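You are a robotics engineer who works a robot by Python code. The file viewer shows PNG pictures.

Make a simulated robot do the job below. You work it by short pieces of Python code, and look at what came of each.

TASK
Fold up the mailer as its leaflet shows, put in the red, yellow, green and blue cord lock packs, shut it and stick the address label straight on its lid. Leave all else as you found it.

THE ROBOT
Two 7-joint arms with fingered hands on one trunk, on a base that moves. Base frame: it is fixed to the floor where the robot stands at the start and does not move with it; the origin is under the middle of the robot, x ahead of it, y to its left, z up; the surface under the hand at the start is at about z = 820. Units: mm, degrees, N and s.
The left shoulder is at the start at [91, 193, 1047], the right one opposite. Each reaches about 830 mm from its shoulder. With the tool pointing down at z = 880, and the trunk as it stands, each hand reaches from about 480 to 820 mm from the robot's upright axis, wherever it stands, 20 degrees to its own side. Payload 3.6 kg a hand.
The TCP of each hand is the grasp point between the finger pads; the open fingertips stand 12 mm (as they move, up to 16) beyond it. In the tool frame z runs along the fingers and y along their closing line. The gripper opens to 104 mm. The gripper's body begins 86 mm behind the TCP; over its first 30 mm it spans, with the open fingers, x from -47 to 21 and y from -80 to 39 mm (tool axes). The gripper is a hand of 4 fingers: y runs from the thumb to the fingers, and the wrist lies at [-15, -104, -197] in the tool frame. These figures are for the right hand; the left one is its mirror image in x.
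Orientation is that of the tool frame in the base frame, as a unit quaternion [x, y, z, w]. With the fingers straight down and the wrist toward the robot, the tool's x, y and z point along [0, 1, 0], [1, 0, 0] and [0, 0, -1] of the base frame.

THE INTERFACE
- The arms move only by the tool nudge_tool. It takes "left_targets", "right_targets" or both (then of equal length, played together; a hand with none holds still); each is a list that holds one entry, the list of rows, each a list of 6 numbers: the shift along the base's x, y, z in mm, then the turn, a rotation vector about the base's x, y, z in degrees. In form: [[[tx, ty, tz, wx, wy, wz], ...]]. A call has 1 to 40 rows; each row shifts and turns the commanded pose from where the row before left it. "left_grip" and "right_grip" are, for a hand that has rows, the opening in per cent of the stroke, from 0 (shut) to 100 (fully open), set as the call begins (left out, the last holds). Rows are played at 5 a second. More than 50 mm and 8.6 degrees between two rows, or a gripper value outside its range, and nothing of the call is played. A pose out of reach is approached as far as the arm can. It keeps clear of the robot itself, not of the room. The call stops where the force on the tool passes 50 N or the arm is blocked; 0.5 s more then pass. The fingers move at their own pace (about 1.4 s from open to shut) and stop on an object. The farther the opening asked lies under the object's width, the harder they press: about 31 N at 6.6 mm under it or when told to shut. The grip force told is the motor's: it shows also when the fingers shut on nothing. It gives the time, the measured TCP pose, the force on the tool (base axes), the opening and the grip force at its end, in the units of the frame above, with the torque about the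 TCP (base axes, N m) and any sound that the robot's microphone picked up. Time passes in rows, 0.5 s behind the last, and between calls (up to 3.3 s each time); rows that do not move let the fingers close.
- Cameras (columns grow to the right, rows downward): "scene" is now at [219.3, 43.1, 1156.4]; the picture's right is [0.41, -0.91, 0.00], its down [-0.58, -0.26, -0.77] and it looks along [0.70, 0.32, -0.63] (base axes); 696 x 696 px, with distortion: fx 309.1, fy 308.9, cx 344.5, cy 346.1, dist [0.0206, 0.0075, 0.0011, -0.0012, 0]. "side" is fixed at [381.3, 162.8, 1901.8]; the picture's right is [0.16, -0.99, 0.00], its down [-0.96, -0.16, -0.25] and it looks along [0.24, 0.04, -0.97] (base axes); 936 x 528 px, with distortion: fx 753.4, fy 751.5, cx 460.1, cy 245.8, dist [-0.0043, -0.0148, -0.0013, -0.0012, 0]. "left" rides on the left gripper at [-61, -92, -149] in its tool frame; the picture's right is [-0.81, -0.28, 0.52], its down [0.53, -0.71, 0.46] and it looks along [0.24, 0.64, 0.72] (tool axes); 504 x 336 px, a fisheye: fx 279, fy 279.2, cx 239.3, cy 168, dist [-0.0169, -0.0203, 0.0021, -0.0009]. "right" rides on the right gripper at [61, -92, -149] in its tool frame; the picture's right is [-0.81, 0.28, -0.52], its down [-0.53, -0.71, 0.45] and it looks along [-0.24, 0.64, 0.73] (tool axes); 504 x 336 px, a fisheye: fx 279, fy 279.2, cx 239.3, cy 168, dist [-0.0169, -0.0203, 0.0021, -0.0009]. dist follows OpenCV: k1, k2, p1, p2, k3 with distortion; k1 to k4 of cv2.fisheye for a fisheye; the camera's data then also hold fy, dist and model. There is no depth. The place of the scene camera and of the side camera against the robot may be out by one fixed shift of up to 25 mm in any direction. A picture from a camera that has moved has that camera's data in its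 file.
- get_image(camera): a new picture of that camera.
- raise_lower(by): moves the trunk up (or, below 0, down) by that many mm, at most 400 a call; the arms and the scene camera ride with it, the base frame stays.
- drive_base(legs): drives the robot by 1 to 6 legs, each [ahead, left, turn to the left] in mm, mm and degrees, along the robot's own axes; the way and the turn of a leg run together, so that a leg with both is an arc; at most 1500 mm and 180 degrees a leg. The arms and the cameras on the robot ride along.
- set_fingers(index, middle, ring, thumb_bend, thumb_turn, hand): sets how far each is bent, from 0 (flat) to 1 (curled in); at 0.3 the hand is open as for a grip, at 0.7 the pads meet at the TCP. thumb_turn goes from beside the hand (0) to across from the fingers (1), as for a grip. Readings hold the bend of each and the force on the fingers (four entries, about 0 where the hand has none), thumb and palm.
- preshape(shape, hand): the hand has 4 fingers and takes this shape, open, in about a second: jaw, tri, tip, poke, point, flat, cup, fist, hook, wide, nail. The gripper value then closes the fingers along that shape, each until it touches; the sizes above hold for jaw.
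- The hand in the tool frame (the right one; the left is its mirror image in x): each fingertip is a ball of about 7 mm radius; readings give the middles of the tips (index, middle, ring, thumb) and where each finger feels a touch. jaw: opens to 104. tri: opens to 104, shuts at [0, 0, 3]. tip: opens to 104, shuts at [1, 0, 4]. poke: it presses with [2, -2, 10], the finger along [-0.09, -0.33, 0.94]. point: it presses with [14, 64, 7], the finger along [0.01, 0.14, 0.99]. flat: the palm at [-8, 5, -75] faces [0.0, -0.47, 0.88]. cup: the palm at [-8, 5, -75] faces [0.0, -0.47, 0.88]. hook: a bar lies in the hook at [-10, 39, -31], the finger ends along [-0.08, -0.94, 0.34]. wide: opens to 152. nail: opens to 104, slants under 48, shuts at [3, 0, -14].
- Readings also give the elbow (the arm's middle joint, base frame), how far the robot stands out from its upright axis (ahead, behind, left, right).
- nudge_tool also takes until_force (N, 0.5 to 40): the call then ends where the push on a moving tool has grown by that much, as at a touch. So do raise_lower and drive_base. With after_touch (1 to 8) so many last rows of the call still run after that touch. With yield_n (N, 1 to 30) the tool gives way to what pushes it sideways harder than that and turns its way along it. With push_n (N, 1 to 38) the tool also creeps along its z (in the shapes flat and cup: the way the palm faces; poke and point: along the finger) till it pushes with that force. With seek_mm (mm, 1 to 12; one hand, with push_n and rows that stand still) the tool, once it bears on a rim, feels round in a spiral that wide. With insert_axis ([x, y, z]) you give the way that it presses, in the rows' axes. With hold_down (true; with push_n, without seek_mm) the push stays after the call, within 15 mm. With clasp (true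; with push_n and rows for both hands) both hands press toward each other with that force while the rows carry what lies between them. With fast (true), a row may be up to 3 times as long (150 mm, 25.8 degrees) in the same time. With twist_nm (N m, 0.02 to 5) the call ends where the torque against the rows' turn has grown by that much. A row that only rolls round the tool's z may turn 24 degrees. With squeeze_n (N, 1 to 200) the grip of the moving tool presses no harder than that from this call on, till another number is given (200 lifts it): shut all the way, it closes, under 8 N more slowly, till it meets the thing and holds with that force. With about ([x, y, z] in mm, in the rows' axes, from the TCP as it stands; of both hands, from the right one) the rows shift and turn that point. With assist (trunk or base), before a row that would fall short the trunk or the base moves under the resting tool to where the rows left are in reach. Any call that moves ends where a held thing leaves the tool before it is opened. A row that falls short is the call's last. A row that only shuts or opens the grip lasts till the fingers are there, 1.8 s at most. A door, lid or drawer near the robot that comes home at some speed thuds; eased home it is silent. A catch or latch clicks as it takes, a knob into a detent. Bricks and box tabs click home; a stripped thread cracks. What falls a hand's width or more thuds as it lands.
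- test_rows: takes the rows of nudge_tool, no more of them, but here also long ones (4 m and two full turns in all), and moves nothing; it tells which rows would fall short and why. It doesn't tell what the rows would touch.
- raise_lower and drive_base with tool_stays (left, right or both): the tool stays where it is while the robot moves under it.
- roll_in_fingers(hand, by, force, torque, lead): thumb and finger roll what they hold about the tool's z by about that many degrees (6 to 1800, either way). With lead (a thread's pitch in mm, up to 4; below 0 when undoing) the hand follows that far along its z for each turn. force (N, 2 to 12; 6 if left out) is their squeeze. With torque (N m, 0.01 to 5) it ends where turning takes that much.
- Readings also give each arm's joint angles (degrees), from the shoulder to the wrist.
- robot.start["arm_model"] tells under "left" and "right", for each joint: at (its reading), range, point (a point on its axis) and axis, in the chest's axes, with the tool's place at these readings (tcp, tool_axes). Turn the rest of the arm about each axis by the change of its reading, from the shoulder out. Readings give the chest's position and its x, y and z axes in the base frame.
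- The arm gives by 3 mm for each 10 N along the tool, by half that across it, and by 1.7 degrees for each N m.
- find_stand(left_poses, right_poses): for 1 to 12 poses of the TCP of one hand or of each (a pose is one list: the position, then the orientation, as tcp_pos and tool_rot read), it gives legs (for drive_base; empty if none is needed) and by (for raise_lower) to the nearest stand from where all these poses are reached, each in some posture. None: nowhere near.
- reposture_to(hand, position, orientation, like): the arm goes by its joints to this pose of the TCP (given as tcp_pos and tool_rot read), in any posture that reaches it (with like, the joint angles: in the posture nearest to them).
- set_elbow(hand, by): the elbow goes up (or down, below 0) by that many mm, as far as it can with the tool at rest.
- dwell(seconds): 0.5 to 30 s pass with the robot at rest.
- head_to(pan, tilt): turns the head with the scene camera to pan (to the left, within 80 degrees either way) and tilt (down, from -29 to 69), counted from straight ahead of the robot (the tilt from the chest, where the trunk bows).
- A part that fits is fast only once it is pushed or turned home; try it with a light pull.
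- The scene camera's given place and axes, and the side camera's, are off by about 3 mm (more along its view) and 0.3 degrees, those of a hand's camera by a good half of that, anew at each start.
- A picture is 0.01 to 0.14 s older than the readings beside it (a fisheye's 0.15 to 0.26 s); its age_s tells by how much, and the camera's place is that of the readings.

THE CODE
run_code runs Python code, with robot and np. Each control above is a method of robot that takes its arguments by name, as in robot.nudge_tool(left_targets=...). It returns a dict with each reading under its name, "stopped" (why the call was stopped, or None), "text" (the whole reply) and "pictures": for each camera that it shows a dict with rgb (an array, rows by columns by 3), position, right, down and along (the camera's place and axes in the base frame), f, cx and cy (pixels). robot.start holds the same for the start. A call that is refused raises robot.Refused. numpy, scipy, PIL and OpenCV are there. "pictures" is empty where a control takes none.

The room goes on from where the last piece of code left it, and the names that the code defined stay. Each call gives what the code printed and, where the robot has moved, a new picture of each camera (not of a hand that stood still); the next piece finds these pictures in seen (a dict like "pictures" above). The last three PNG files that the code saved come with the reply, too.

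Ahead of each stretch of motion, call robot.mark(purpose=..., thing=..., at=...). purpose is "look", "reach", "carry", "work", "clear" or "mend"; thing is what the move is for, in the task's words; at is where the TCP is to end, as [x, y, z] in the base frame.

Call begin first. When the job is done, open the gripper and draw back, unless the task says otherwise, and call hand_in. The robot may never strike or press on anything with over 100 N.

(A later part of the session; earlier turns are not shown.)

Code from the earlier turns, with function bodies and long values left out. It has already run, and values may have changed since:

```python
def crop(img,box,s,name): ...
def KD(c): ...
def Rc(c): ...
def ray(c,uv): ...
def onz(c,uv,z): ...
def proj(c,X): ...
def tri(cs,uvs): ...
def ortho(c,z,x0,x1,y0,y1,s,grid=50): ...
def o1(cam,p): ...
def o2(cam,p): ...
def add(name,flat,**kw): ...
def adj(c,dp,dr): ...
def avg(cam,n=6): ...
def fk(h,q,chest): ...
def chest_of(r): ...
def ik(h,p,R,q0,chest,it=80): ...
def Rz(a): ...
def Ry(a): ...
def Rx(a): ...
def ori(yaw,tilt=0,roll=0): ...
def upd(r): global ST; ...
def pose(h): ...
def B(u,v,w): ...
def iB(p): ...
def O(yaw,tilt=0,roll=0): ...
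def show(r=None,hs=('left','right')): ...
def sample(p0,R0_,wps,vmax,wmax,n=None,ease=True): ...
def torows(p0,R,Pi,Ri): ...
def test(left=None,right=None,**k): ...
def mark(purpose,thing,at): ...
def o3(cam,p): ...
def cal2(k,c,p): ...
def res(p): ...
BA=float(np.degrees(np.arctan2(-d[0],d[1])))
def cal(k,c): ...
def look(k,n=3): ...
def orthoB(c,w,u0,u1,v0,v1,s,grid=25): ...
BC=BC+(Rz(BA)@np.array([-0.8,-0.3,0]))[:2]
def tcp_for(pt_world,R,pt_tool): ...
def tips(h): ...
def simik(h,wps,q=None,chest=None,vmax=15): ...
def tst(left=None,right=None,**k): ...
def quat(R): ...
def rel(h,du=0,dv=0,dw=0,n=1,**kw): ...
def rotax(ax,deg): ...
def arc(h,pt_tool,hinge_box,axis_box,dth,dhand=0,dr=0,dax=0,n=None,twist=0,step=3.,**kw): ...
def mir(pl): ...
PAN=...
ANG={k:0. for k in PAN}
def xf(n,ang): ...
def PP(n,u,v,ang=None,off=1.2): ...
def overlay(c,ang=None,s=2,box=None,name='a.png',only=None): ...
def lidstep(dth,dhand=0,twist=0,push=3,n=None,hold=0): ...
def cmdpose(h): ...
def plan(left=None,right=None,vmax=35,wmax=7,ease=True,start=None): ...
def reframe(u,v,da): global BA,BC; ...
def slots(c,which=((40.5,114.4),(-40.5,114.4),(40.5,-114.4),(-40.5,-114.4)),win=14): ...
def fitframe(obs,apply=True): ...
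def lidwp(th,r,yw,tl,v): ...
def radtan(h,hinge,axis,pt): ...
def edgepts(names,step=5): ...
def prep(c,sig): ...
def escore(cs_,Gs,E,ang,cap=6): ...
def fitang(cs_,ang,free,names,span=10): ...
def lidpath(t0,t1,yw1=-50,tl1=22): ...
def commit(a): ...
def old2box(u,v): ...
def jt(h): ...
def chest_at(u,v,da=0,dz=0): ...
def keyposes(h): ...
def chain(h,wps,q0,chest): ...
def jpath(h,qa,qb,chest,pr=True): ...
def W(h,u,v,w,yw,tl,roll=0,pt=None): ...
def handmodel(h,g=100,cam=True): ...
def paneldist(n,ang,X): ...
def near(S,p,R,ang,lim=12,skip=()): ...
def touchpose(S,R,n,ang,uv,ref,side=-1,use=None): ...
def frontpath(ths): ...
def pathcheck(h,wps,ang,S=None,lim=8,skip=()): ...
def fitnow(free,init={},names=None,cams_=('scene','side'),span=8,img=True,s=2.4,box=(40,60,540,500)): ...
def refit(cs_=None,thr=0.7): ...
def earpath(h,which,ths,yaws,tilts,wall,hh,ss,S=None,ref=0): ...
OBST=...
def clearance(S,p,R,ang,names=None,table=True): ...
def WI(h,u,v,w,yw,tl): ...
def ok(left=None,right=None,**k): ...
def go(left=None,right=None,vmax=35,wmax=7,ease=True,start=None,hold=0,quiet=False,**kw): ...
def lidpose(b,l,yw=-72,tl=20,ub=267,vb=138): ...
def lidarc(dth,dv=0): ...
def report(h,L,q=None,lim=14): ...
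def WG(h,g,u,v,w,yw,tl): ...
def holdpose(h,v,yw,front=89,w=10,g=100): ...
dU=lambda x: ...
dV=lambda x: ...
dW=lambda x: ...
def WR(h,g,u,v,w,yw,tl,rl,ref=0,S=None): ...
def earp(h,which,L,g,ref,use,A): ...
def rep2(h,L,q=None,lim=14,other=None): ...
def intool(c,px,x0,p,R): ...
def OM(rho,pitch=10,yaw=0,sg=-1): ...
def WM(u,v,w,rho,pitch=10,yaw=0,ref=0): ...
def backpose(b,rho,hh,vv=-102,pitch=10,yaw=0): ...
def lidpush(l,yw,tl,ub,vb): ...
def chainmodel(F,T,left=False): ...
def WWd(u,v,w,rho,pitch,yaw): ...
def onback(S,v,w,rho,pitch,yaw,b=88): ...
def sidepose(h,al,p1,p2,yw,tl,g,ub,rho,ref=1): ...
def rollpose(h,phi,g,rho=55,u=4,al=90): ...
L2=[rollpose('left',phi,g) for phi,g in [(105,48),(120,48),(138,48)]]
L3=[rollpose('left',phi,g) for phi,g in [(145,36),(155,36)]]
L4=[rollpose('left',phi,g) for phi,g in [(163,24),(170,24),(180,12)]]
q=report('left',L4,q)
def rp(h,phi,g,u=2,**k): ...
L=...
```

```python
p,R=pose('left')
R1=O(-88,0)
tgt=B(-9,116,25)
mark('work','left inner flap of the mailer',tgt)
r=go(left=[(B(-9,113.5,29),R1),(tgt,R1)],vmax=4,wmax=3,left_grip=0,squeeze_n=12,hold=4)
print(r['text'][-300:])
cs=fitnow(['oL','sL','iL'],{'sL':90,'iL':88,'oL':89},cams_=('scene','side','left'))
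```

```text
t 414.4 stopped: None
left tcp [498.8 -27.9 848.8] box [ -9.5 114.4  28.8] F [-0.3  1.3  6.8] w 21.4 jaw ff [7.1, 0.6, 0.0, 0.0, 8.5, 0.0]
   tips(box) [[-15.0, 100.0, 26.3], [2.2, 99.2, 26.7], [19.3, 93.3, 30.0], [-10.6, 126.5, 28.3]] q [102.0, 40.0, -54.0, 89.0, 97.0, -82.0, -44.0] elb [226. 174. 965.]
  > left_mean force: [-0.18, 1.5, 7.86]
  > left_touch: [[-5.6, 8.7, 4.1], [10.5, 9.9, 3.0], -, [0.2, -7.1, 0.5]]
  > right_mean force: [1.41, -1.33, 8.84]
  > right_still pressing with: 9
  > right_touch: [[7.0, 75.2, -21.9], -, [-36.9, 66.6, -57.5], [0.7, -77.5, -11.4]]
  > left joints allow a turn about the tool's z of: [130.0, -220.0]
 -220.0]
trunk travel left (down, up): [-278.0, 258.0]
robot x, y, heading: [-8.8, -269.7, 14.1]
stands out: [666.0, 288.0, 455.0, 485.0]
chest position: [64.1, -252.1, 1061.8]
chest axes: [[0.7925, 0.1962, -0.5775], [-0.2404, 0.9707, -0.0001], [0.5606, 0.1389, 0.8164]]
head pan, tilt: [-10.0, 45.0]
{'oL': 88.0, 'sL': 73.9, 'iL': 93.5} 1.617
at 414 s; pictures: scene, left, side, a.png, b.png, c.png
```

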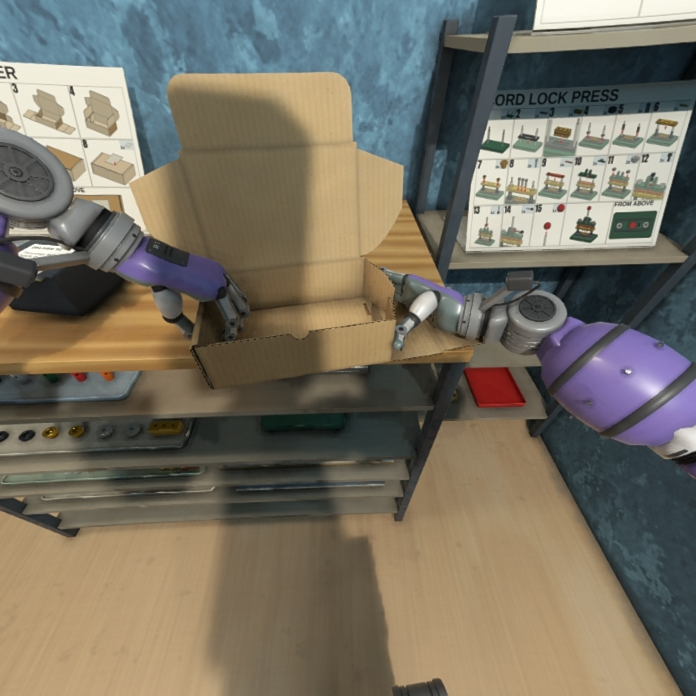

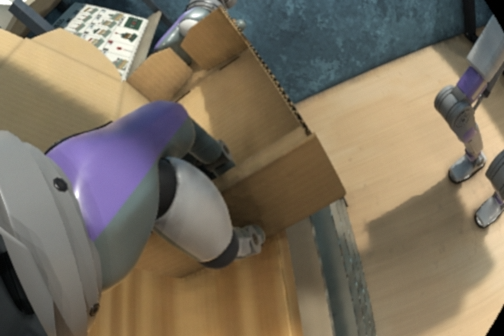

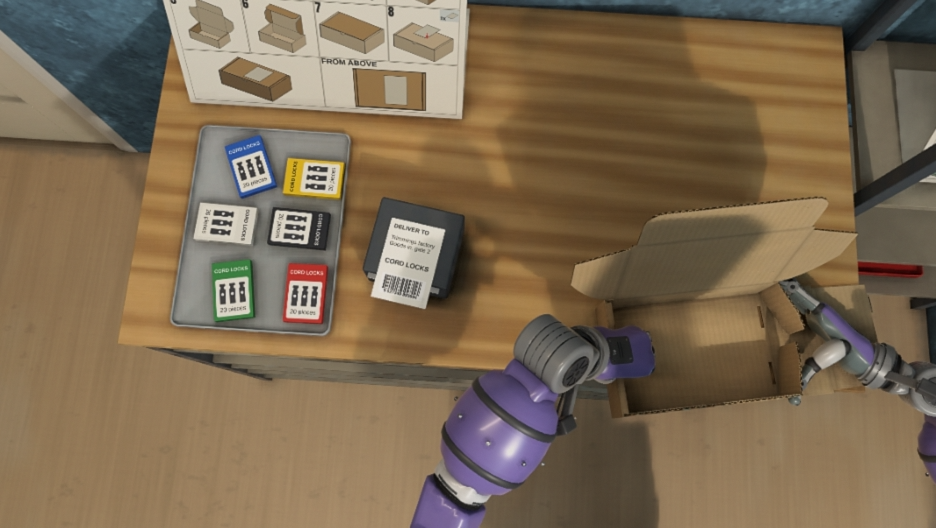

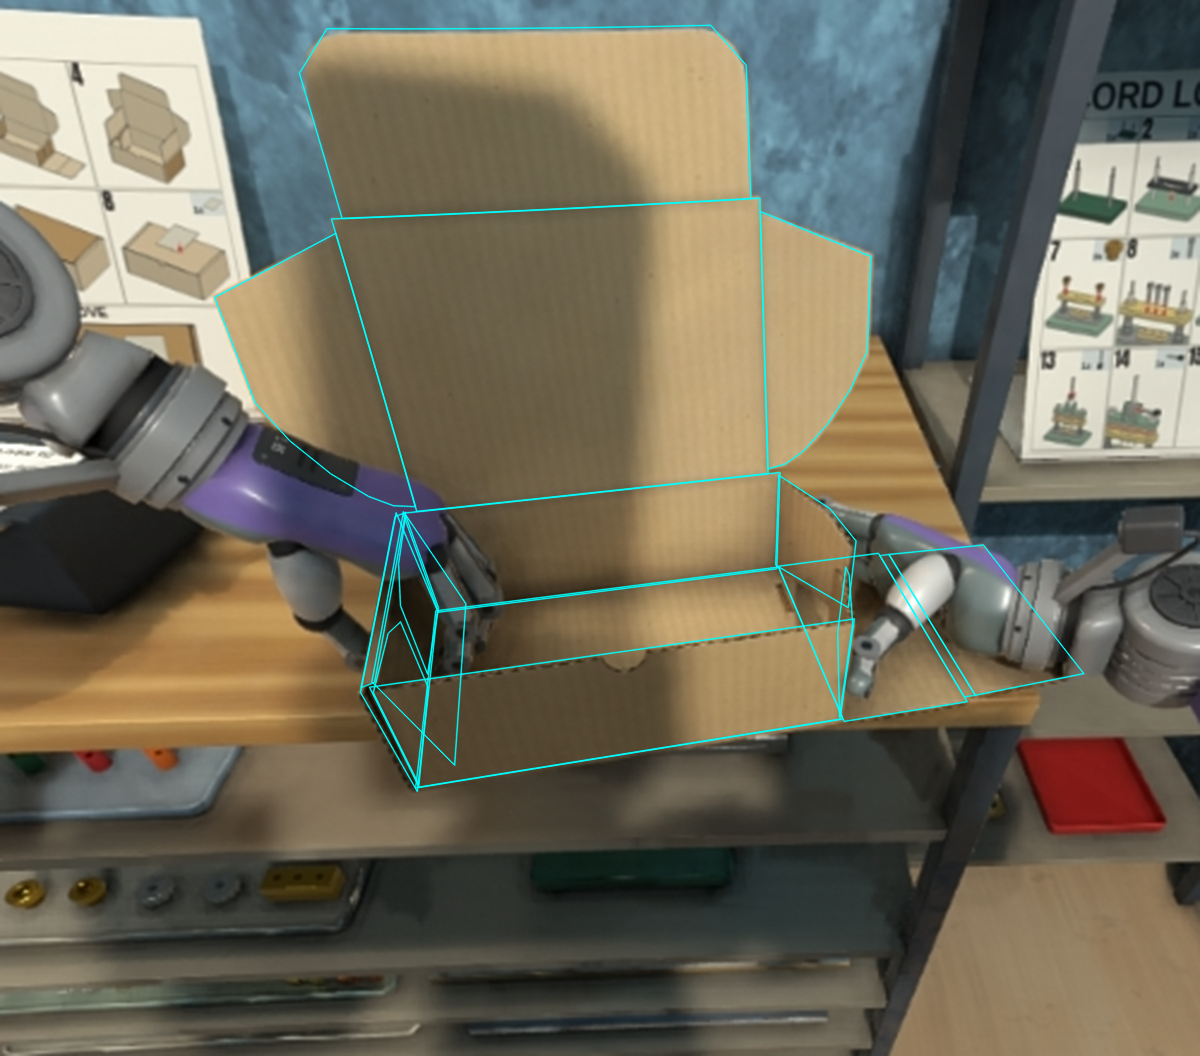

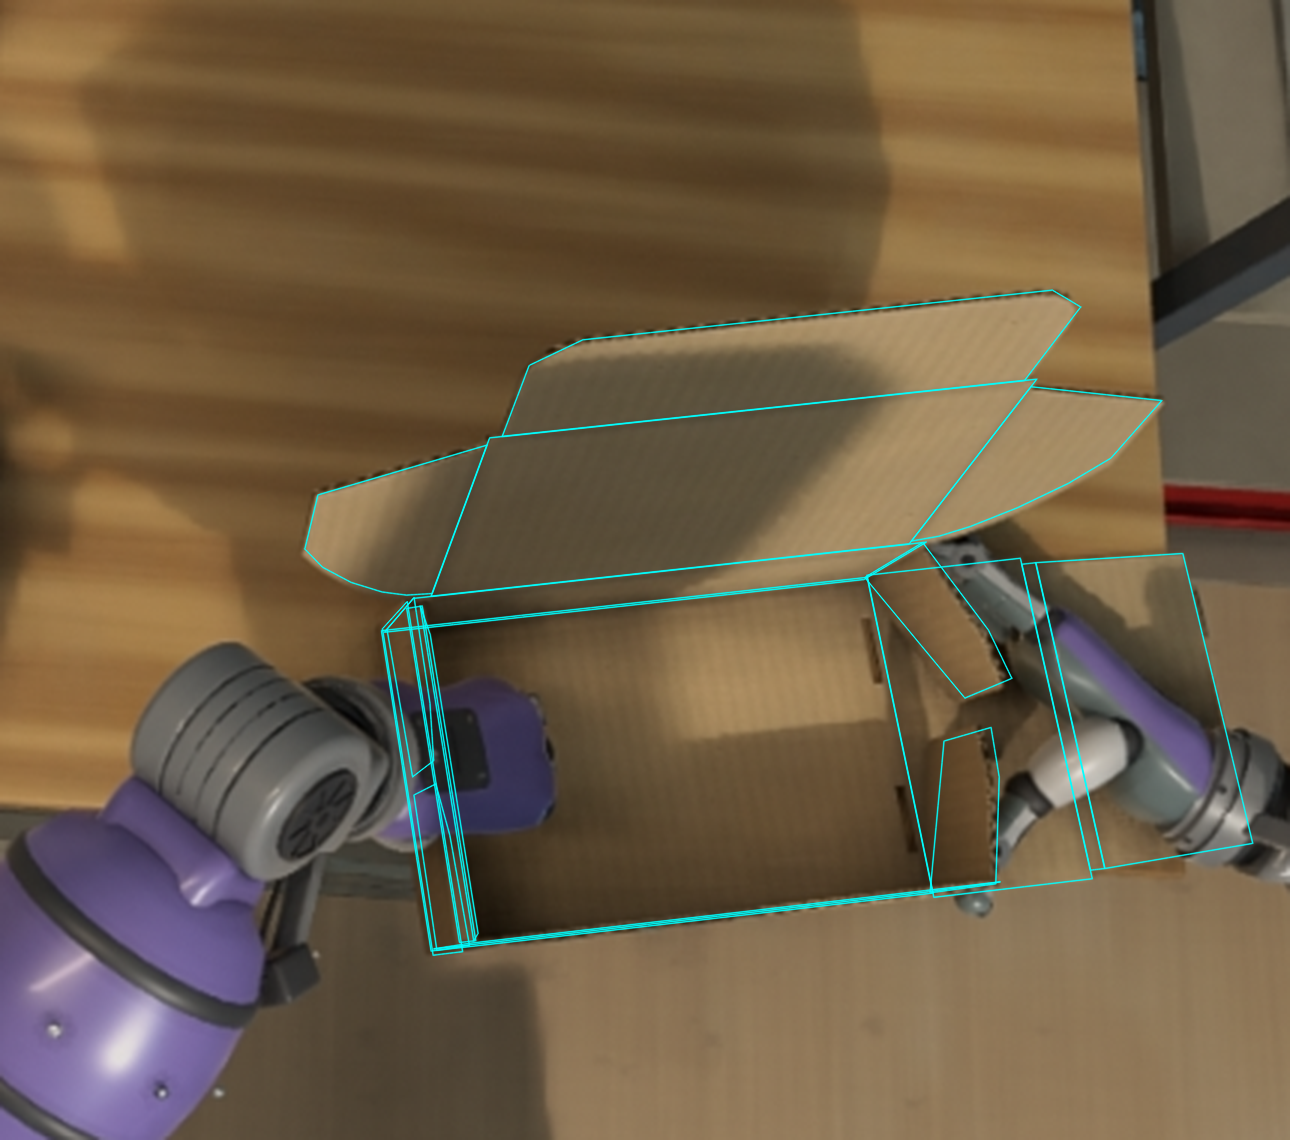

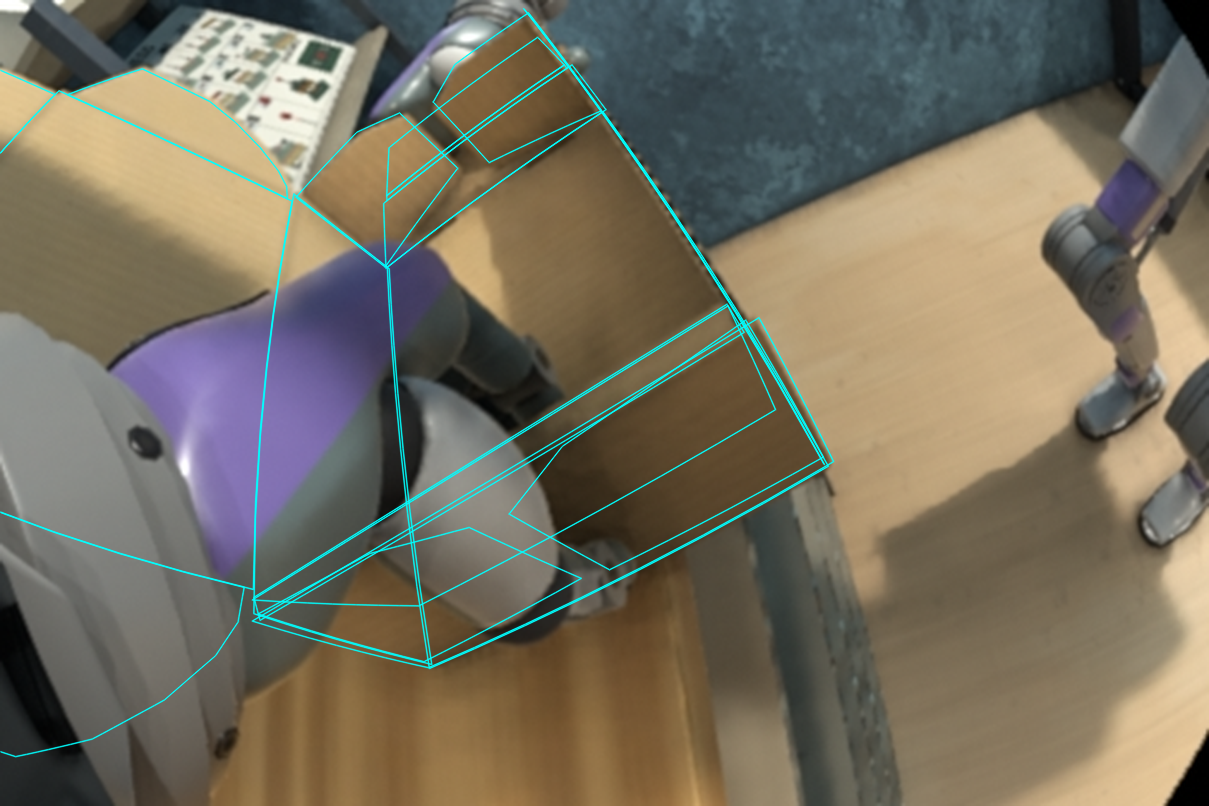

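```python
mark('work','left inner flap of the mailer',B(-9,115,28))
d=Rz(BA)@np.array([0,0,1.0])
r=upd(robot.nudge_tool(left_targets=[[[*map(float,d),0,0,0]]*2+[[0]*6]*5],left_grip=0,squeeze_n=30))
show(r)
```

```text
t 415.9 stopped: None
left tcp [498.7 -23.3 848.6] box [ -8.4 118.8  28.6] F [3.3 3.1 2.5] w 11.6 jaw ff [18.0, 3.5, 0.9, 0.0, 26.3, 0.0]
   tips(box) [[-20.4, 108.7, 27.1], [3.6, 108.3, 27.7], [19.1, 107.6, 29.3], [-10.7, 127.5, 27.4]] q [102.0, 41.0, -54.0, 89.0, 97.0, -82.0, -44.0] elb [220. 175. 967.]
right tcp [ 568.6 -232.7  852.2] box [   3.1 -101.6   32.2] F [-1.  -4.   9.1] w 152.0 wide ff [1.9, 0.1, 2.4, 0.0, 4.8, 3.4]
   tips(box) [[86.3, -108.2, 39.3], [87.2, -110.1, 22.0], [87.1, -115.1, 7.7], [-79.4, -122.8, 34.8]] q [61.0, 46.0, -31.0, 94.0, 124.0, -36.0, 13.0] elb [ 296. -616.  858.]
  > left_mean force: [0.73, 5.63, 2.85]
  > left_touch: [[-11.5, 4.5, 1.8], [10.9, 5.8, 1.2], [27.5, 6.6, -0.8], [-2.6, -3.9, 1.3]]
  > right_mean force: [0.23, -3.95, 9.18]
  > right_still pressing with: 9
  > right_touch: [[7.2, 74.2, -22.9], -, [-35.2, 71.9, -46.9], [1.1, -78.7, -12.1]]
  > left joints allow a turn about the tool's z of: [130.0, -220.0]
at 416 s; pictures: scene, left, side
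```

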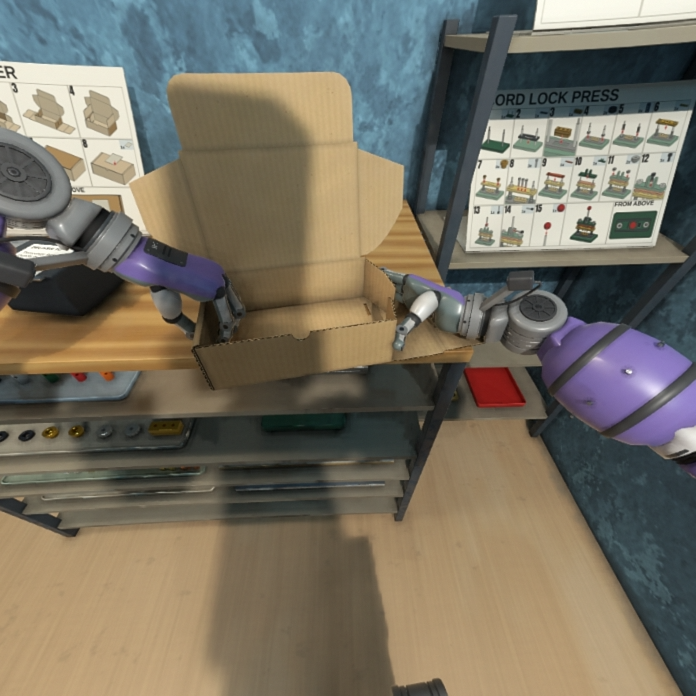

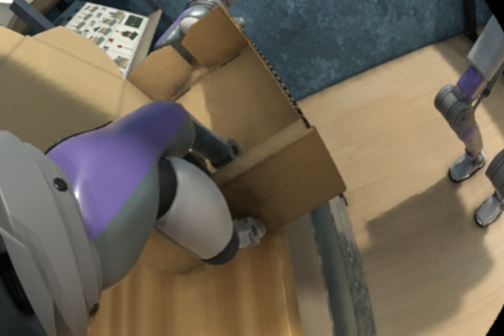

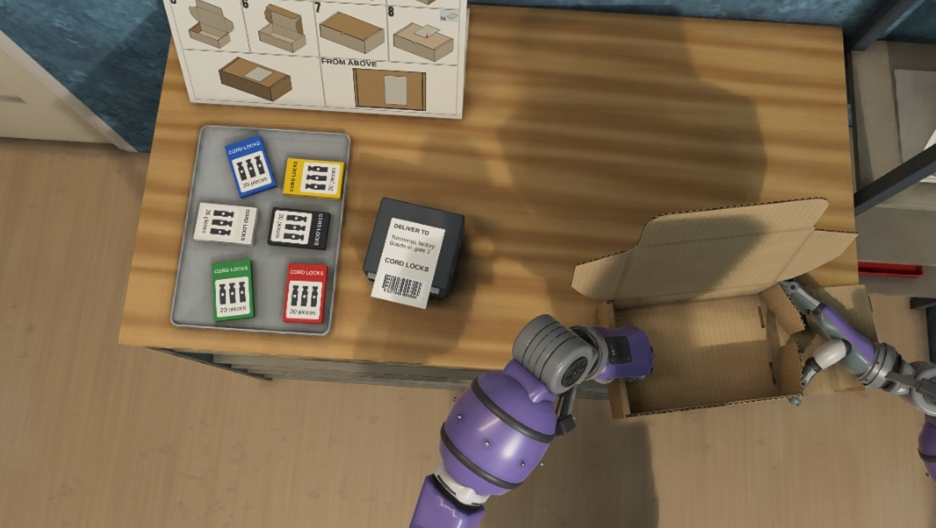

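```python
print(r['text'])
print(list(robot.start.keys()))
c=look('left'); from PIL import Image
Image.fromarray(c['rgb']).crop((150,80,380,290)).resize((1150,1050),Image.LANCZOS).save('a.png')
c=look('scene')
Image.fromarray(c['rgb']).crop((160,250,320,410)).resize((1120,1120),Image.LANCZOS).save('b.png')
c=look('side')
Image.fromarray(c['rgb']).crop((570,280,720,430)).resize((1050,1050),Image.LANCZOS).save('c.png')
```

```text
time_s: 415.9
left_tcp_pos: [498.7, -23.3, 848.6]
left_tool_rot: [0.988, 0.157, -0.001, 0.0]
left_contact_force: [2.3, 3.9, 2.5]
left_mean force: [0.73, 5.63, 2.85]
left_ft_torque: [0.0, -0.03, 0.17]
left_gripper_width: 11.6
left_finger_force: 29.8
left_shape: jaw
left_bend: [0.7, 0.69, 0.67, 0.65, 1.0]
left_finger forces: [18.0, 3.5, 0.9, 0.0, 26.3, 0.0]
left_fingertips: [[-12.5, 9.6, 1.5], [11.5, 11.1, 0.9], [26.9, 12.5, -0.8], [-1.9, -8.8, 1.2]]
left_touch: [[-11.5, 4.5, 1.8], [10.9, 5.8, 1.2], [27.5, 6.6, -0.8], [-2.6, -3.9, 1.3]]
left_joint angles: [101.5, 40.6, -54.4, 89.3, 96.9, -81.7, -43.5]
left_elbow: [220.3, 174.9, 966.7]
right_tcp_pos: [568.6, -232.7, 852.2]
right_tool_rot: [0.434, 0.615, 0.376, -0.541]
right_contact_force: [0.1, -4.1, 9.1]
right_mean force: [0.23, -3.95, 9.18]
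right_still pressing with: 9
right_ft_torque: [-0.96, -0.18, 0.22]
right_gripper_width: 152.0
right_finger_force: 0.0
right_shape: wide
right_bend: [0.14, 0.16, 0.13, 0.0, 1.0]
right_finger forces: [1.9, 0.1, 2.4, 0.0, 4.8, 3.4]
right_fingertips: [[5.9, 82.4, -13.9], [-11.5, 83.2, -13.6], [-26.3, 82.8, -16.6], [0.0, -83.9, -14.8]]
right_touch: [[7.2, 74.2, -22.9], -, [-35.2, 71.9, -46.9], [1.1, -78.7, -12.1]]
right_joint angles: [61.4, 46.4, -31.1, 94.1, 124.5, -36.4, 12.7]
right_elbow: [295.7, -615.7, 857.9]
left joints allow a turn about the tool's z of: [130.0, -220.0]
trunk travel left (down, up): [-278.0, 258.0]
robot x, y, heading: [-8.8, -269.7, 14.1]
stands out: [666.0, 288.0, 456.0, 485.0]
chest position: [64.5, -251.9, 1061.8]
chest axes: [[0.7923, 0.196, -0.5778], [-0.2403, 0.9707, -0.0002], [0.5608, 0.139, 0.8162]]
head pan, tilt: [-10.0, 45.0]
['stopped', 'text', 'time_s', 'left_tcp_pos', 'left_tool_rot', 'left_contact_force', 'left_ft_torque', 'left_gripper_width', 'left_finger_force', 'left_shape', 'left_bend', 'left_finger forces', 'left_fingertips', 'left_joint angles', 'left_elbow', 'right_tcp_pos', 'right_tool_rot', 'right_contact_force', 'right_ft_torque', 'right_gripper_width', 'right_finger_force', 'right_shape', 'right_bend', 'right_finger forces', 'right_fingertips', 'right_joint angles', 'right_elbow', 'trunk travel left (down, up)', 'robot x, y, heading', 'stands out', 'chest position', 'chest axes', 'head pan, tilt', 'pictures', 'arm_model']
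at 416 s; pictures: a.png, b.png, c.png
```

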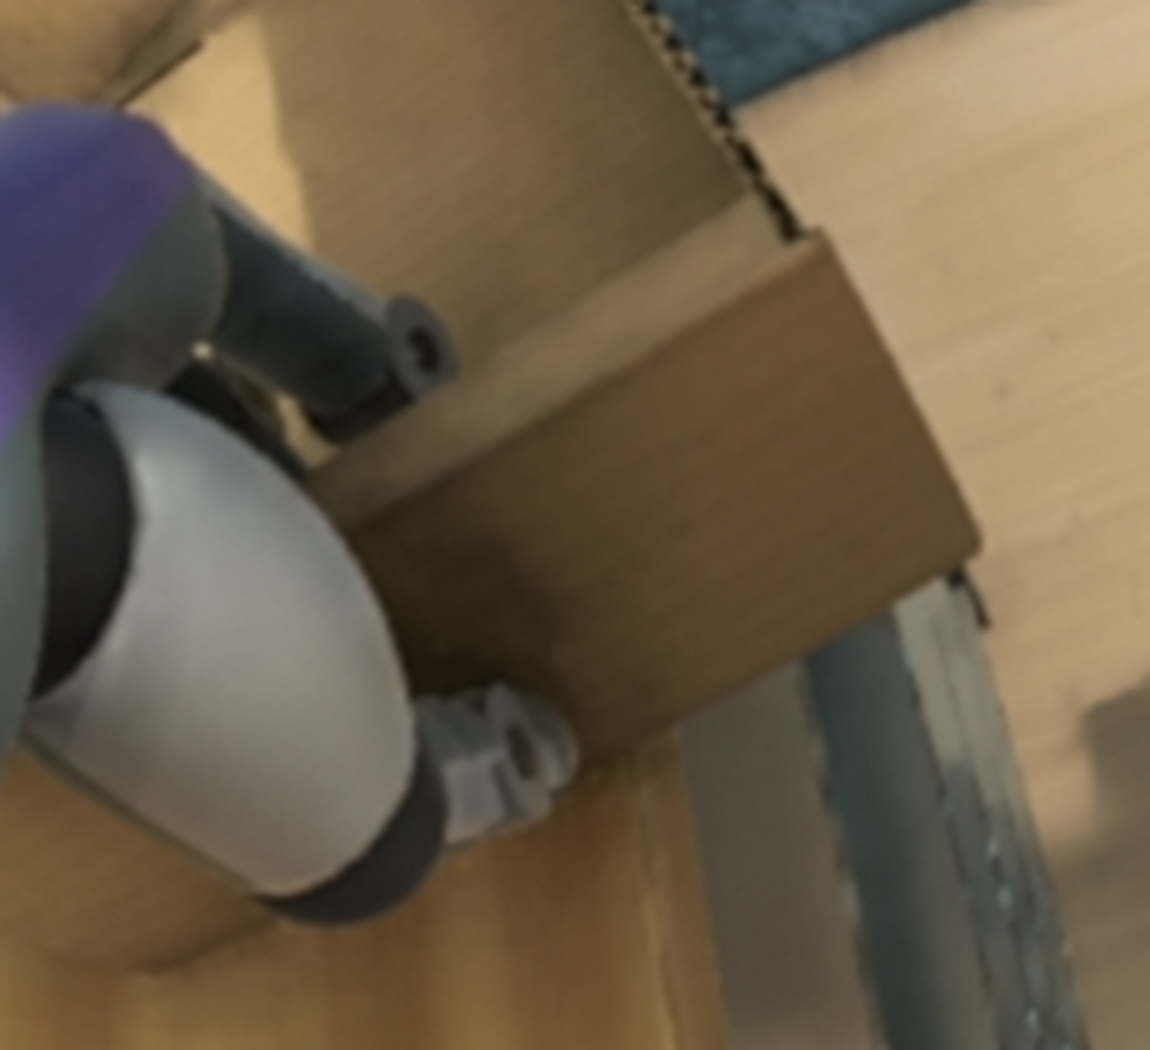

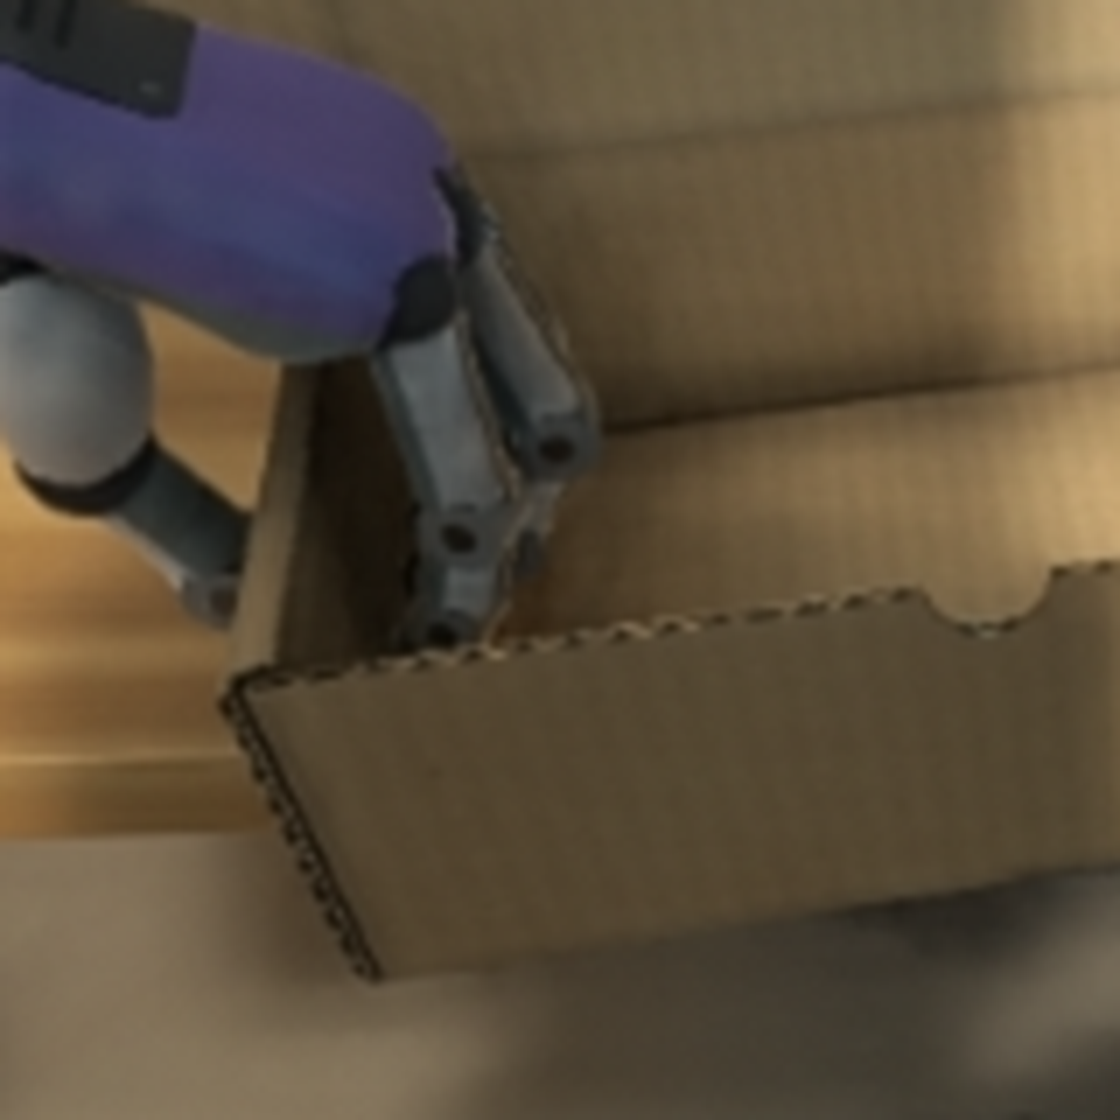

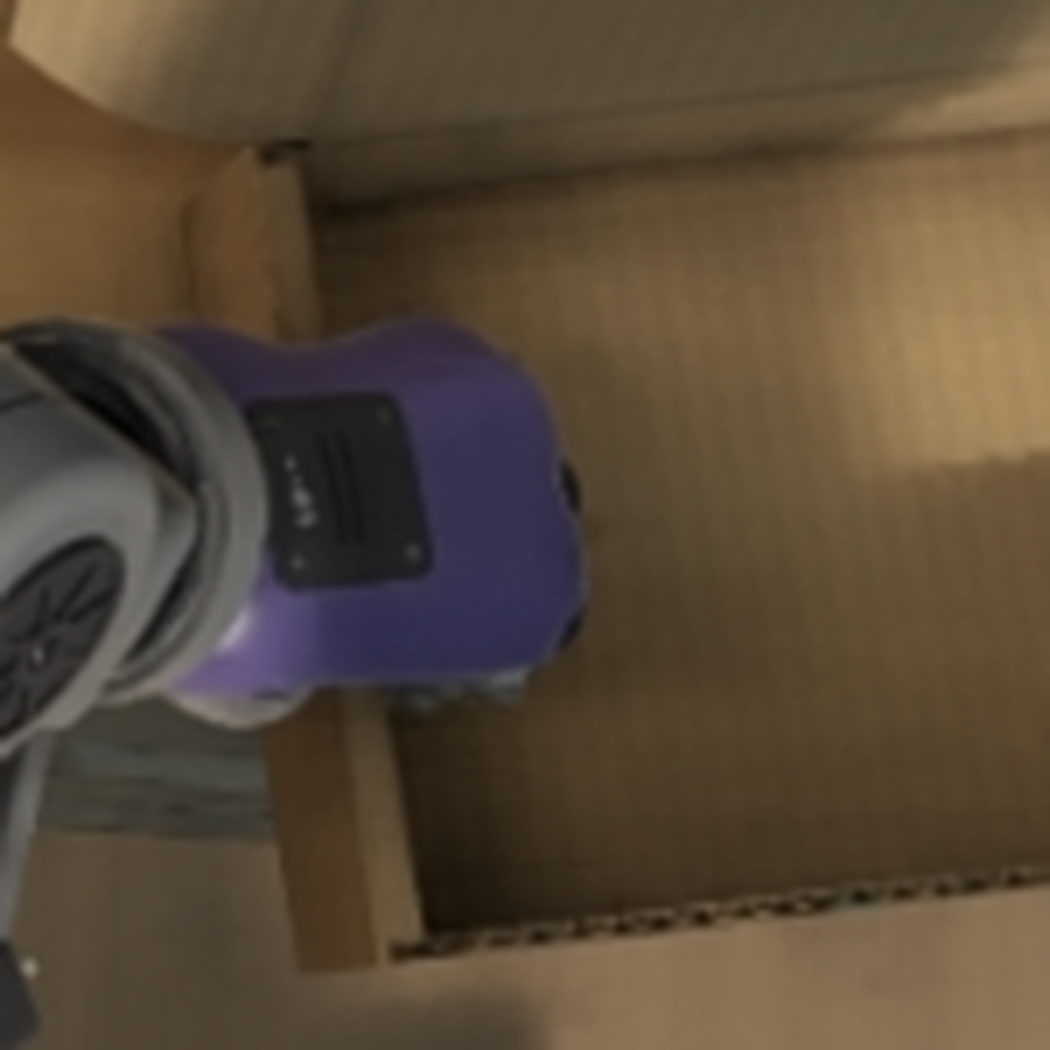

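```python
mark('clear','left inner flap of the mailer',B(-9,116,30))
r=upd(robot.nudge_tool(left_targets=[[[0]*6]*3],left_grip=35,squeeze_n=200))
show(r)
c=look('scene')
Image.fromarray(c['rgb']).crop((160,250,320,410)).resize((1120,1120),Image.LANCZOS).save('b.png')
c=look('side')
Image.fromarray(c['rgb']).crop((570,280,720,430)).resize((1050,1050),Image.LANCZOS).save('c.png')
```

```text
t 417.7 stopped: None
left tcp [497.1 -26.3 847.9] box [-10.7 116.4  27.9] F [1.2 0.6 0.7] w 36.3 jaw ff [0.0, 0.1, 0.0, 0.0, 0.0, 0.0]
   tips(box) [[-15.4, 89.9, 24.0], [1.4, 91.8, 25.1], [17.4, 90.8, 27.3], [-11.5, 142.4, 24.9]] q [101.0, 40.0, -54.0, 89.0, 97.0, -82.0, -44.0] elb [220. 176. 964.]
right tcp [ 568.5 -232.4  852.3] box [   3.1 -101.3   32.3] F [-0.9 -3.  10. ] w 152.1 wide ff [2.0, 0.1, 2.7, 0.0, 3.6, 3.4]
   tips(box) [[85.0, -108.8, 39.9], [87.2, -109.7, 22.0], [88.4, -115.3, 6.1], [-79.4, -123.6, 35.1]] q [61.0, 46.0, -31.0, 94.0, 124.0, -36.0, 13.0] elb [ 296. -616.  858.]
  > left_mean force: [0.56, 1.12, 0.98]
  > right_mean force: [0.1, -2.92, 9.22]
  > right_still pressing with: 9
  > right_touch: [[6.8, 73.8, -22.0], -, [-34.5, 72.1, -46.9], [1.0, -79.4, -12.2]]
  > left joints allow a turn about the tool's z of: [130.0, -220.0]
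at 418 s; pictures: scene, left, side, b.png, c.png
```

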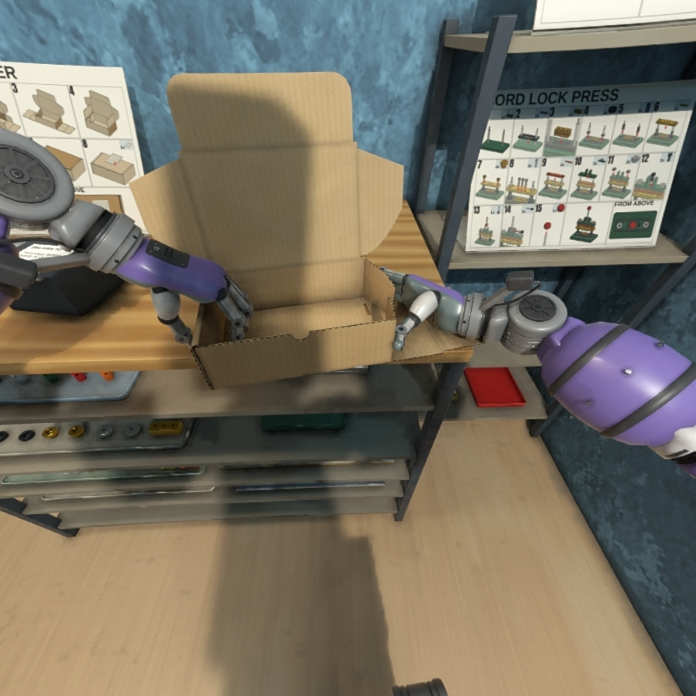

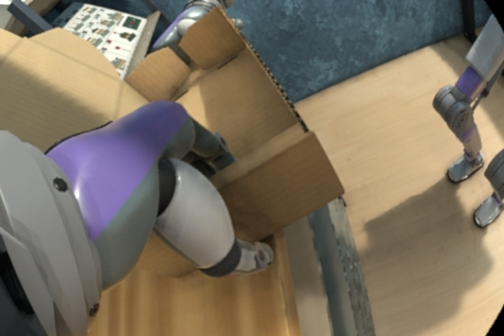

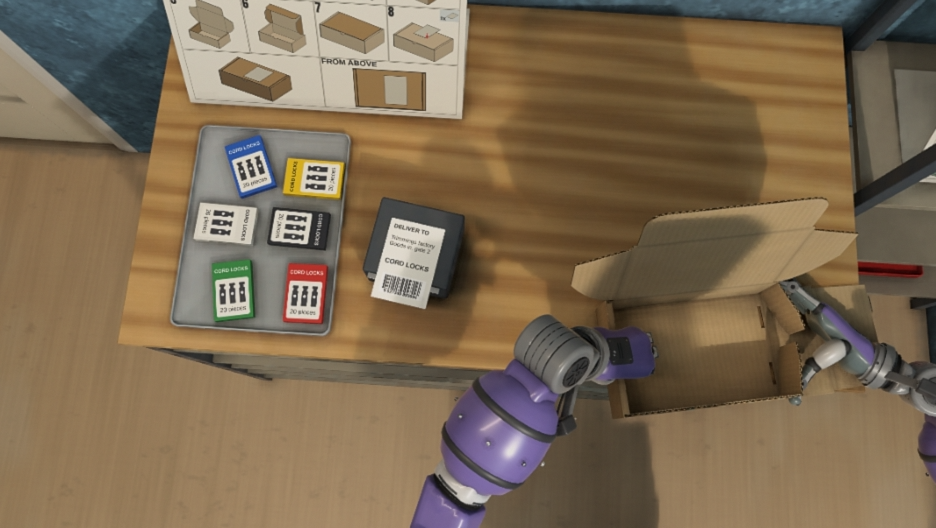

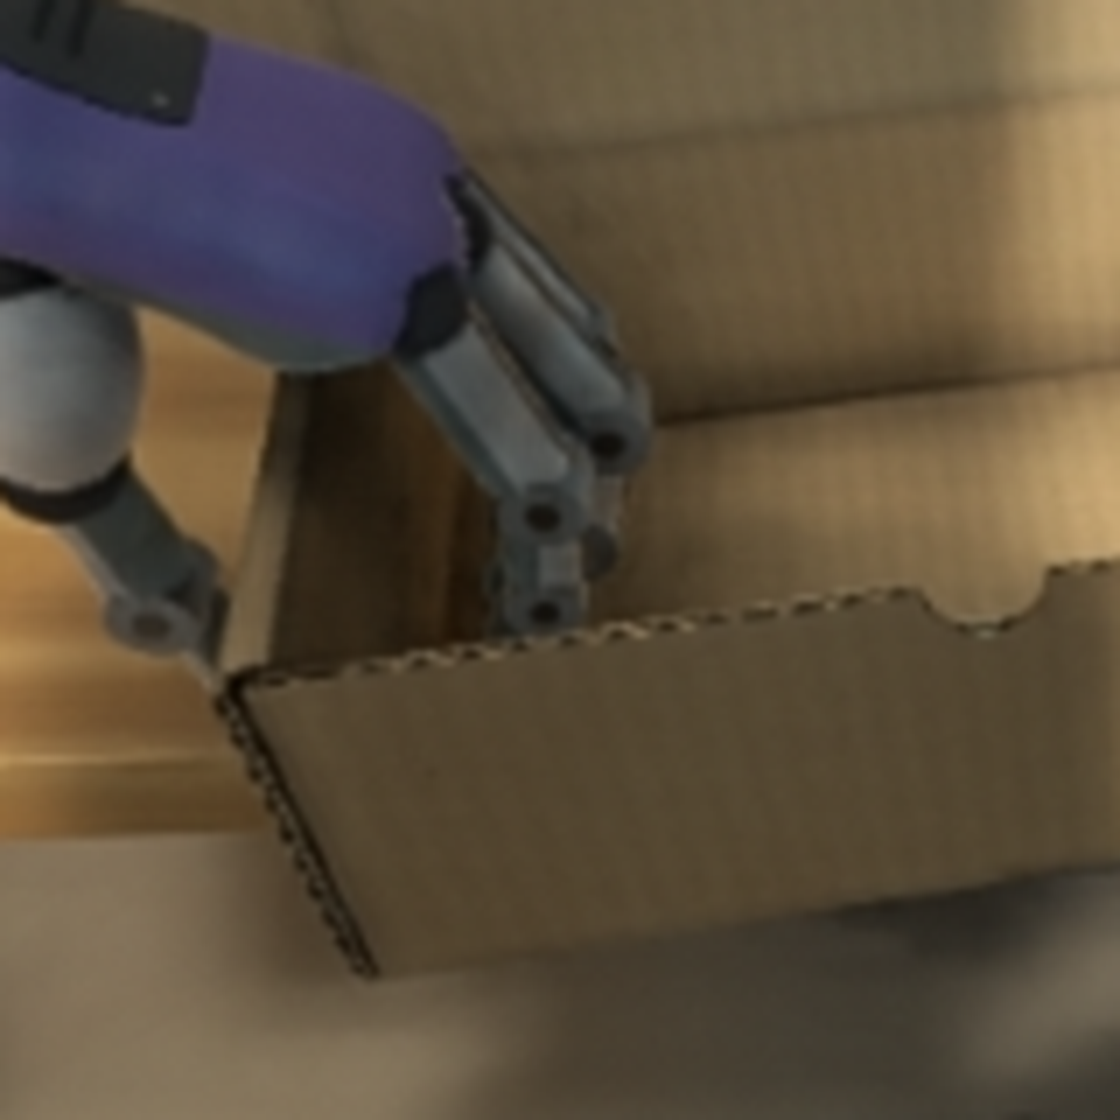

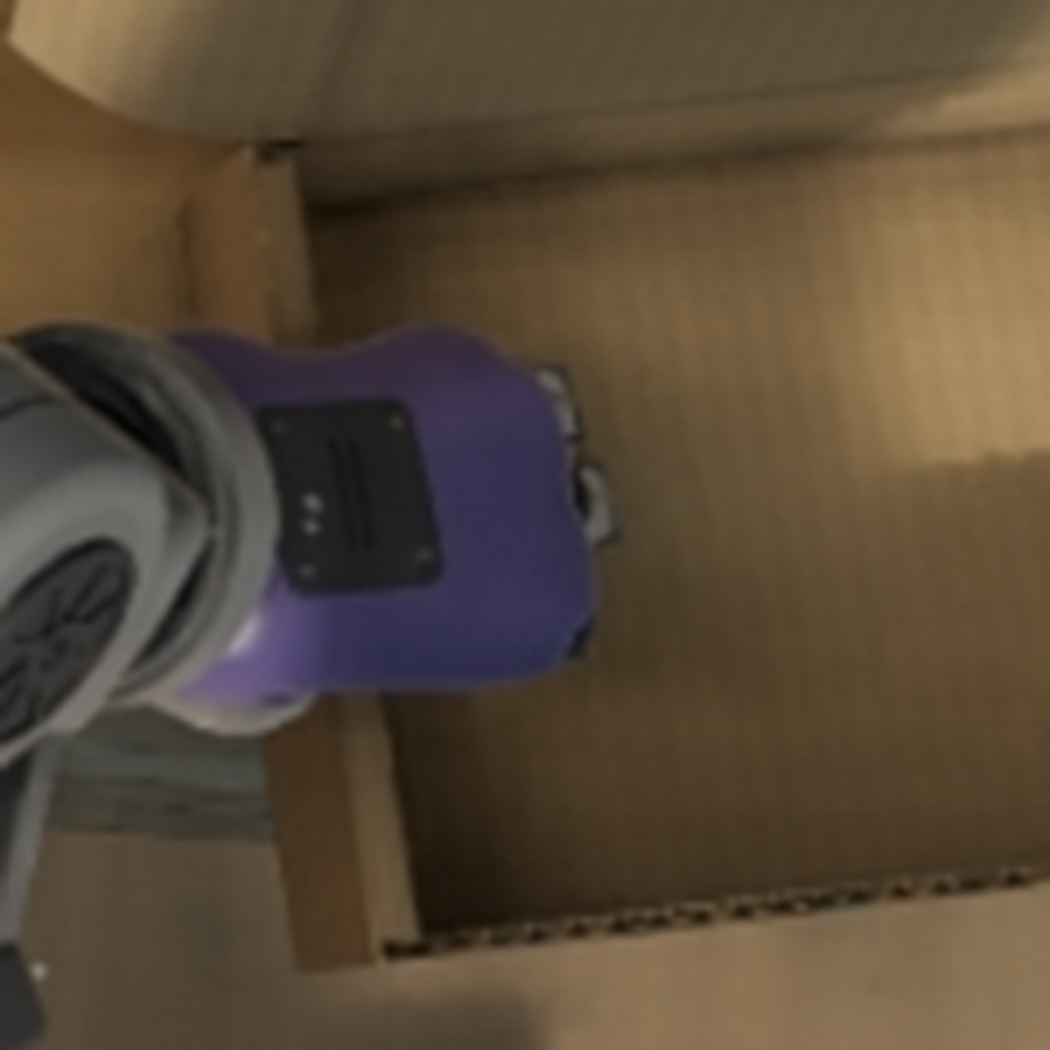

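```python
commit({**ANG,'oL':90,'sL':90,'iL':90})
for k in PAN: print(k,PAN[k])
```

```text
base (None, [(-76, -119.5), (76, -119.5), (76, 119.5), (-76, 119.5)], None, None)
front ('base', [(-76, -118), (-152, -118), (-152, 118), (-76, 118)], (-76, 0), (0, 1))
back ('base', [(76, -118), (151, -118), (151, 118), (76, 118)], (76, 0), (0, -1))
lid ('back', [(151, -110), (300, -110), (300, 110), (151, 110)], (151, 0), (0, -1))
tuck ('lid', [(300, -105), (355, -105), (370, -88), (370, 88), (355, 105), (300, 105)], (300, 0), (0, -1))
eFL ('front', [(-79, 118), (-149, 118), (-145, 166), (-133, 190), (-82, 190)], (0, 118), (1, 0))
eBL ('back', [(79, 118), (149, 118), (145, 166), (133, 190), (82, 190)], (0, 118), (1, 0))
dL ('lid', [(154, 110), (156, 122), (163, 134), (178, 150), (198, 165), (219, 175), (269, 175), (294, 110)], (0, 110), (1, 0))
oL ('base', [(-78, 119.5), (77, 119.5), (77, 196), (-78, 196)], (0, 119.5), (1, 0))
sL ('oL', [(-74, 196), (74, 196), (74, 203), (-74, 203)], (0, 196), (1, 0))
iL ('sL', [(-74, 203), (74, 203), (70.5, 276), (-70.5, 276)], (0, 203), (1, 0))
eFR ('front', [(-79, -118), (-149, -118), (-145, -166), (-133, -190), (-82, -190)], (0, -118), (-1, 0))
eBR ('back', [(79, -118), (149, -118), (145, -166), (133, -190), (82, -190)], (0, -118), (-1, 0))
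dR ('lid', [(154, -110), (156, -122), (163, -134), (178, -150), (198, -165), (219, -175), (269, -175), (294, -110)], (0, -110), (-1, 0))
oR ('base', [(-78, -119.5), (77, -119.5), (77, -196), (-78, -196)], (0, -119.5), (-1, 0))
sR ('oR', [(-74, -196), (74, -196), (74, -203), (-74, -203)], (0, -196), (-1, 0))
iR ('sR', [(-74, -203), (74, -203), (70.5, -276), (-70.5, -276)], (0, -203), (-1, 0))
at 418 s; pictures: none, as the robot has not moved
```

```python
refit()
print(BC,BA)
def hh(S1,p1,R1,S2,p2,R2):
    A=p1+S1[:,:3]@R1.T; Bq=p2+S2[:,:3]@R2.T
    D=np.linalg.norm(A[:,None]-Bq[None],axis=2)-S1[:,3][:,None]-S2[:,3][None]
    i,j=np.unravel_index(D.argmin(),D.shape); return round(D.min()),int(i),int(j)
pH,RH=WG('left',60,14,52,10,-86,-2)
SH=handmodel('left',60)
print(iB(pH+SH[:4,:3]@RH.T).round(1), near(SH,pH,RH,ANG,14), simik('left',[(pH,RH)]))
LS=[sidepose('right',al,p1,p2,yw,tl,60,ub,rho) for al,p1,p2,yw,tl,ub,rho in [(0,0,0,62,68,-30,60),(15,0,0,64,68,-25,60),(30,0,0,66,65,-18,60),(50,0,0,68,58,-10,58),(70,0,0,70,51,-3,56),(88,0,0,72,44,0,55)]]
q=report('right',LS)
LR=[rp('right',phi,60) for phi in (30,60,90,116)]
q=report('right',LR,q)
for p,R,a,d,S in LS+LR: print(hh(S,p,R,SH,pH,RH))
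p,R=pose('right'); print((Rz(-BA)@R).round(2)); print(OBST)
print(robot.start['arm_model']['right'])
```

```text
too few slots [[  40.5  -114.4    40.12 -115.03    0.74]]
[ 538.48 -135.6 ] 15.470433317306926
[[ -3.3  51.5  10.9]
 [ 14.   52.   10. ]
 [ 30.6  52.2  14.2]
 [ -2.4 128.5  14.5]] {'base': (1, 1), 'eFL': (2, 23), 'eBL': (5, 3), 'oL': (1, 3), 'sL': (4, 26), 'iL': (8, 3), 'table': (3, 1)} (array([105.,  37., -61.,  87.,  95., -78., -40.]), np.float64(0.0), array([239., 162., 971.]))
(0, 0, 0) [-46, -256, -29] [-30, -263, -28] [-54, -285, -100] 29.5 [52, 24, 23, 59, 119, -96, -94] 0.0 [ 262. -541.  788.] {'iR': (0, 6), 'table': (1, 0)}
(15, 0, 0) [-41, -257, 16] [-25, -264, 17] [-48, -287, -55] 22.5 [53, 26, 22, 66, 121, -94, -86] 0.0 [ 268. -549.  795.] {'iR': (0, 6), 'table': (11, 0)}
(30, 0, 0) [-34, -246, 57] [-18, -253, 58] [-42, -280, -12] 17.5 [55, 28, 20, 73, 120, -91, -78] 0.0 [ 277. -556.  803.] {'iR': (0, 5)}
(50, 0, 0) [-26, -216, 100] [-10, -222, 100] [-36, -257, 35] 14.5 [58, 31, 15, 83, 117, -86, -67] 0.0 [ 290. -567.  817.] {'iR': (0, 5)}
(70, 0, 0) [-20, -174, 128] [-3, -179, 128] [-31, -222, 69] 12.5 [63, 34, 7, 90, 113, -81, -58] 0.0 [ 309. -571.  835.] {'iR': (0, 0)}
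(88, 0, 0) [-17, -132, 139] [0, -136, 139] [-28, -187, 87] 12.0 [69, 36, -2, 95, 108, -78, -50] 0.0 [ 329. -573.  854.] {'iR': (0, 0)}
(90, 15.0, 15.0) [-15, -96, 138] [2, -99, 137] [-23, -166, 105] 10.0 [87, 41, -23, 92, 105, -82, -43] 0.0 [ 376. -574.  920.] {'iR': (0, 0)}
(90, 30.0, 30.0) [-15, -70, 119] [2, -73, 119] [-23, -140, 87] 9.0 [86, 41, -28, 94, 104, -77, -43] 0.0 [ 374. -573.  917.] {'eFR': (12, 3), 'iR': (0, 0)}
(90, 45.0, 45.0) [-15, -59, 91] [2, -60, 91] [-16, -134, 72] 8.0 [97, 39, -41, 88, 104, -82, -46] 0.0 [ 398. -553.  947.] {'eFR': (2, 3), 'oR': (6, 3), 'sR': (8, 3), 'iR': (0, 1)}
(90, 58.0, 58.0) [-15, -61, 65] [2, -61, 64] [-13, -137, 57] 8.0 [102, 39, -50, 87, 102, -82, -46] 0.0 [ 406. -550.  966.] {'eFR': (-7, 3), 'oR': (9, 3), 'sR': (13, 23), 'iR': (0, 1)}
(290, 0, 7)
(282, 0, 7)
(269, 0, 7)
(242, 0, 7)
(208, 0, 7)
(174, 0, 7)
(140, 0, 8)
(109, 0, 8)
(88, 1, 7)
(81, 11, 7)
[[-0.    1.   -0.08]
 [ 0.13  0.08  0.99]
 [ 0.99 -0.01 -0.13]]
[('table', (-200, -279, -30), (378, 785, 0)), ('printer', (-102, 305, 0), (35, 440, 78)), ('label', (-136, 343, 68), (0, 428, 80)), ('post', (75, -316, -900), (102, -289, 600)), ('leaflet', (175, 315, 0), (380, 760, 300))]
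{'at': [140.45, 21.22, -60.24, 98.28, -108.84, 112.87, -112.23], 'range': [[-66.0, 170.0], [-23.0, 147.0], [-147.0, 147.0], [2.0, 144.0], [-164.0, 164.0], [-115.0, 115.0], [-172.0, 172.0]], 'point': [[20.0, -124.6, 0.0], [20.0, -192.6, 0.0], [75.6, -226.5, 67.3], [199.9, -281.9, 240.6], [191.7, -210.4, 305.0], [139.5, -43.3, 392.9], [192.0, -43.3, 376.4]], 'axis': [[0.0, -1.0, 0.0], [0.7711, 0.0, -0.6367], [0.5935, -0.362, 0.7188], [-0.7838, -0.4627, 0.4142], [-0.2663, 0.8529, 0.449], [-0.2778, 0.3781, -0.8831], [0.9539, 0.0001, -0.3]], 'slides': [False, False, False, False, False, False, False], 'tcp': [339.2, -28.3, 293.2], 'tool_axes': [[-0.0002, 1.0, -0.0002], [0.8137, 0.0003, 0.5813], [0.5813, -0.0001, -0.8137]]}
at 418 s; pictures: none, as the robot has not moved
```

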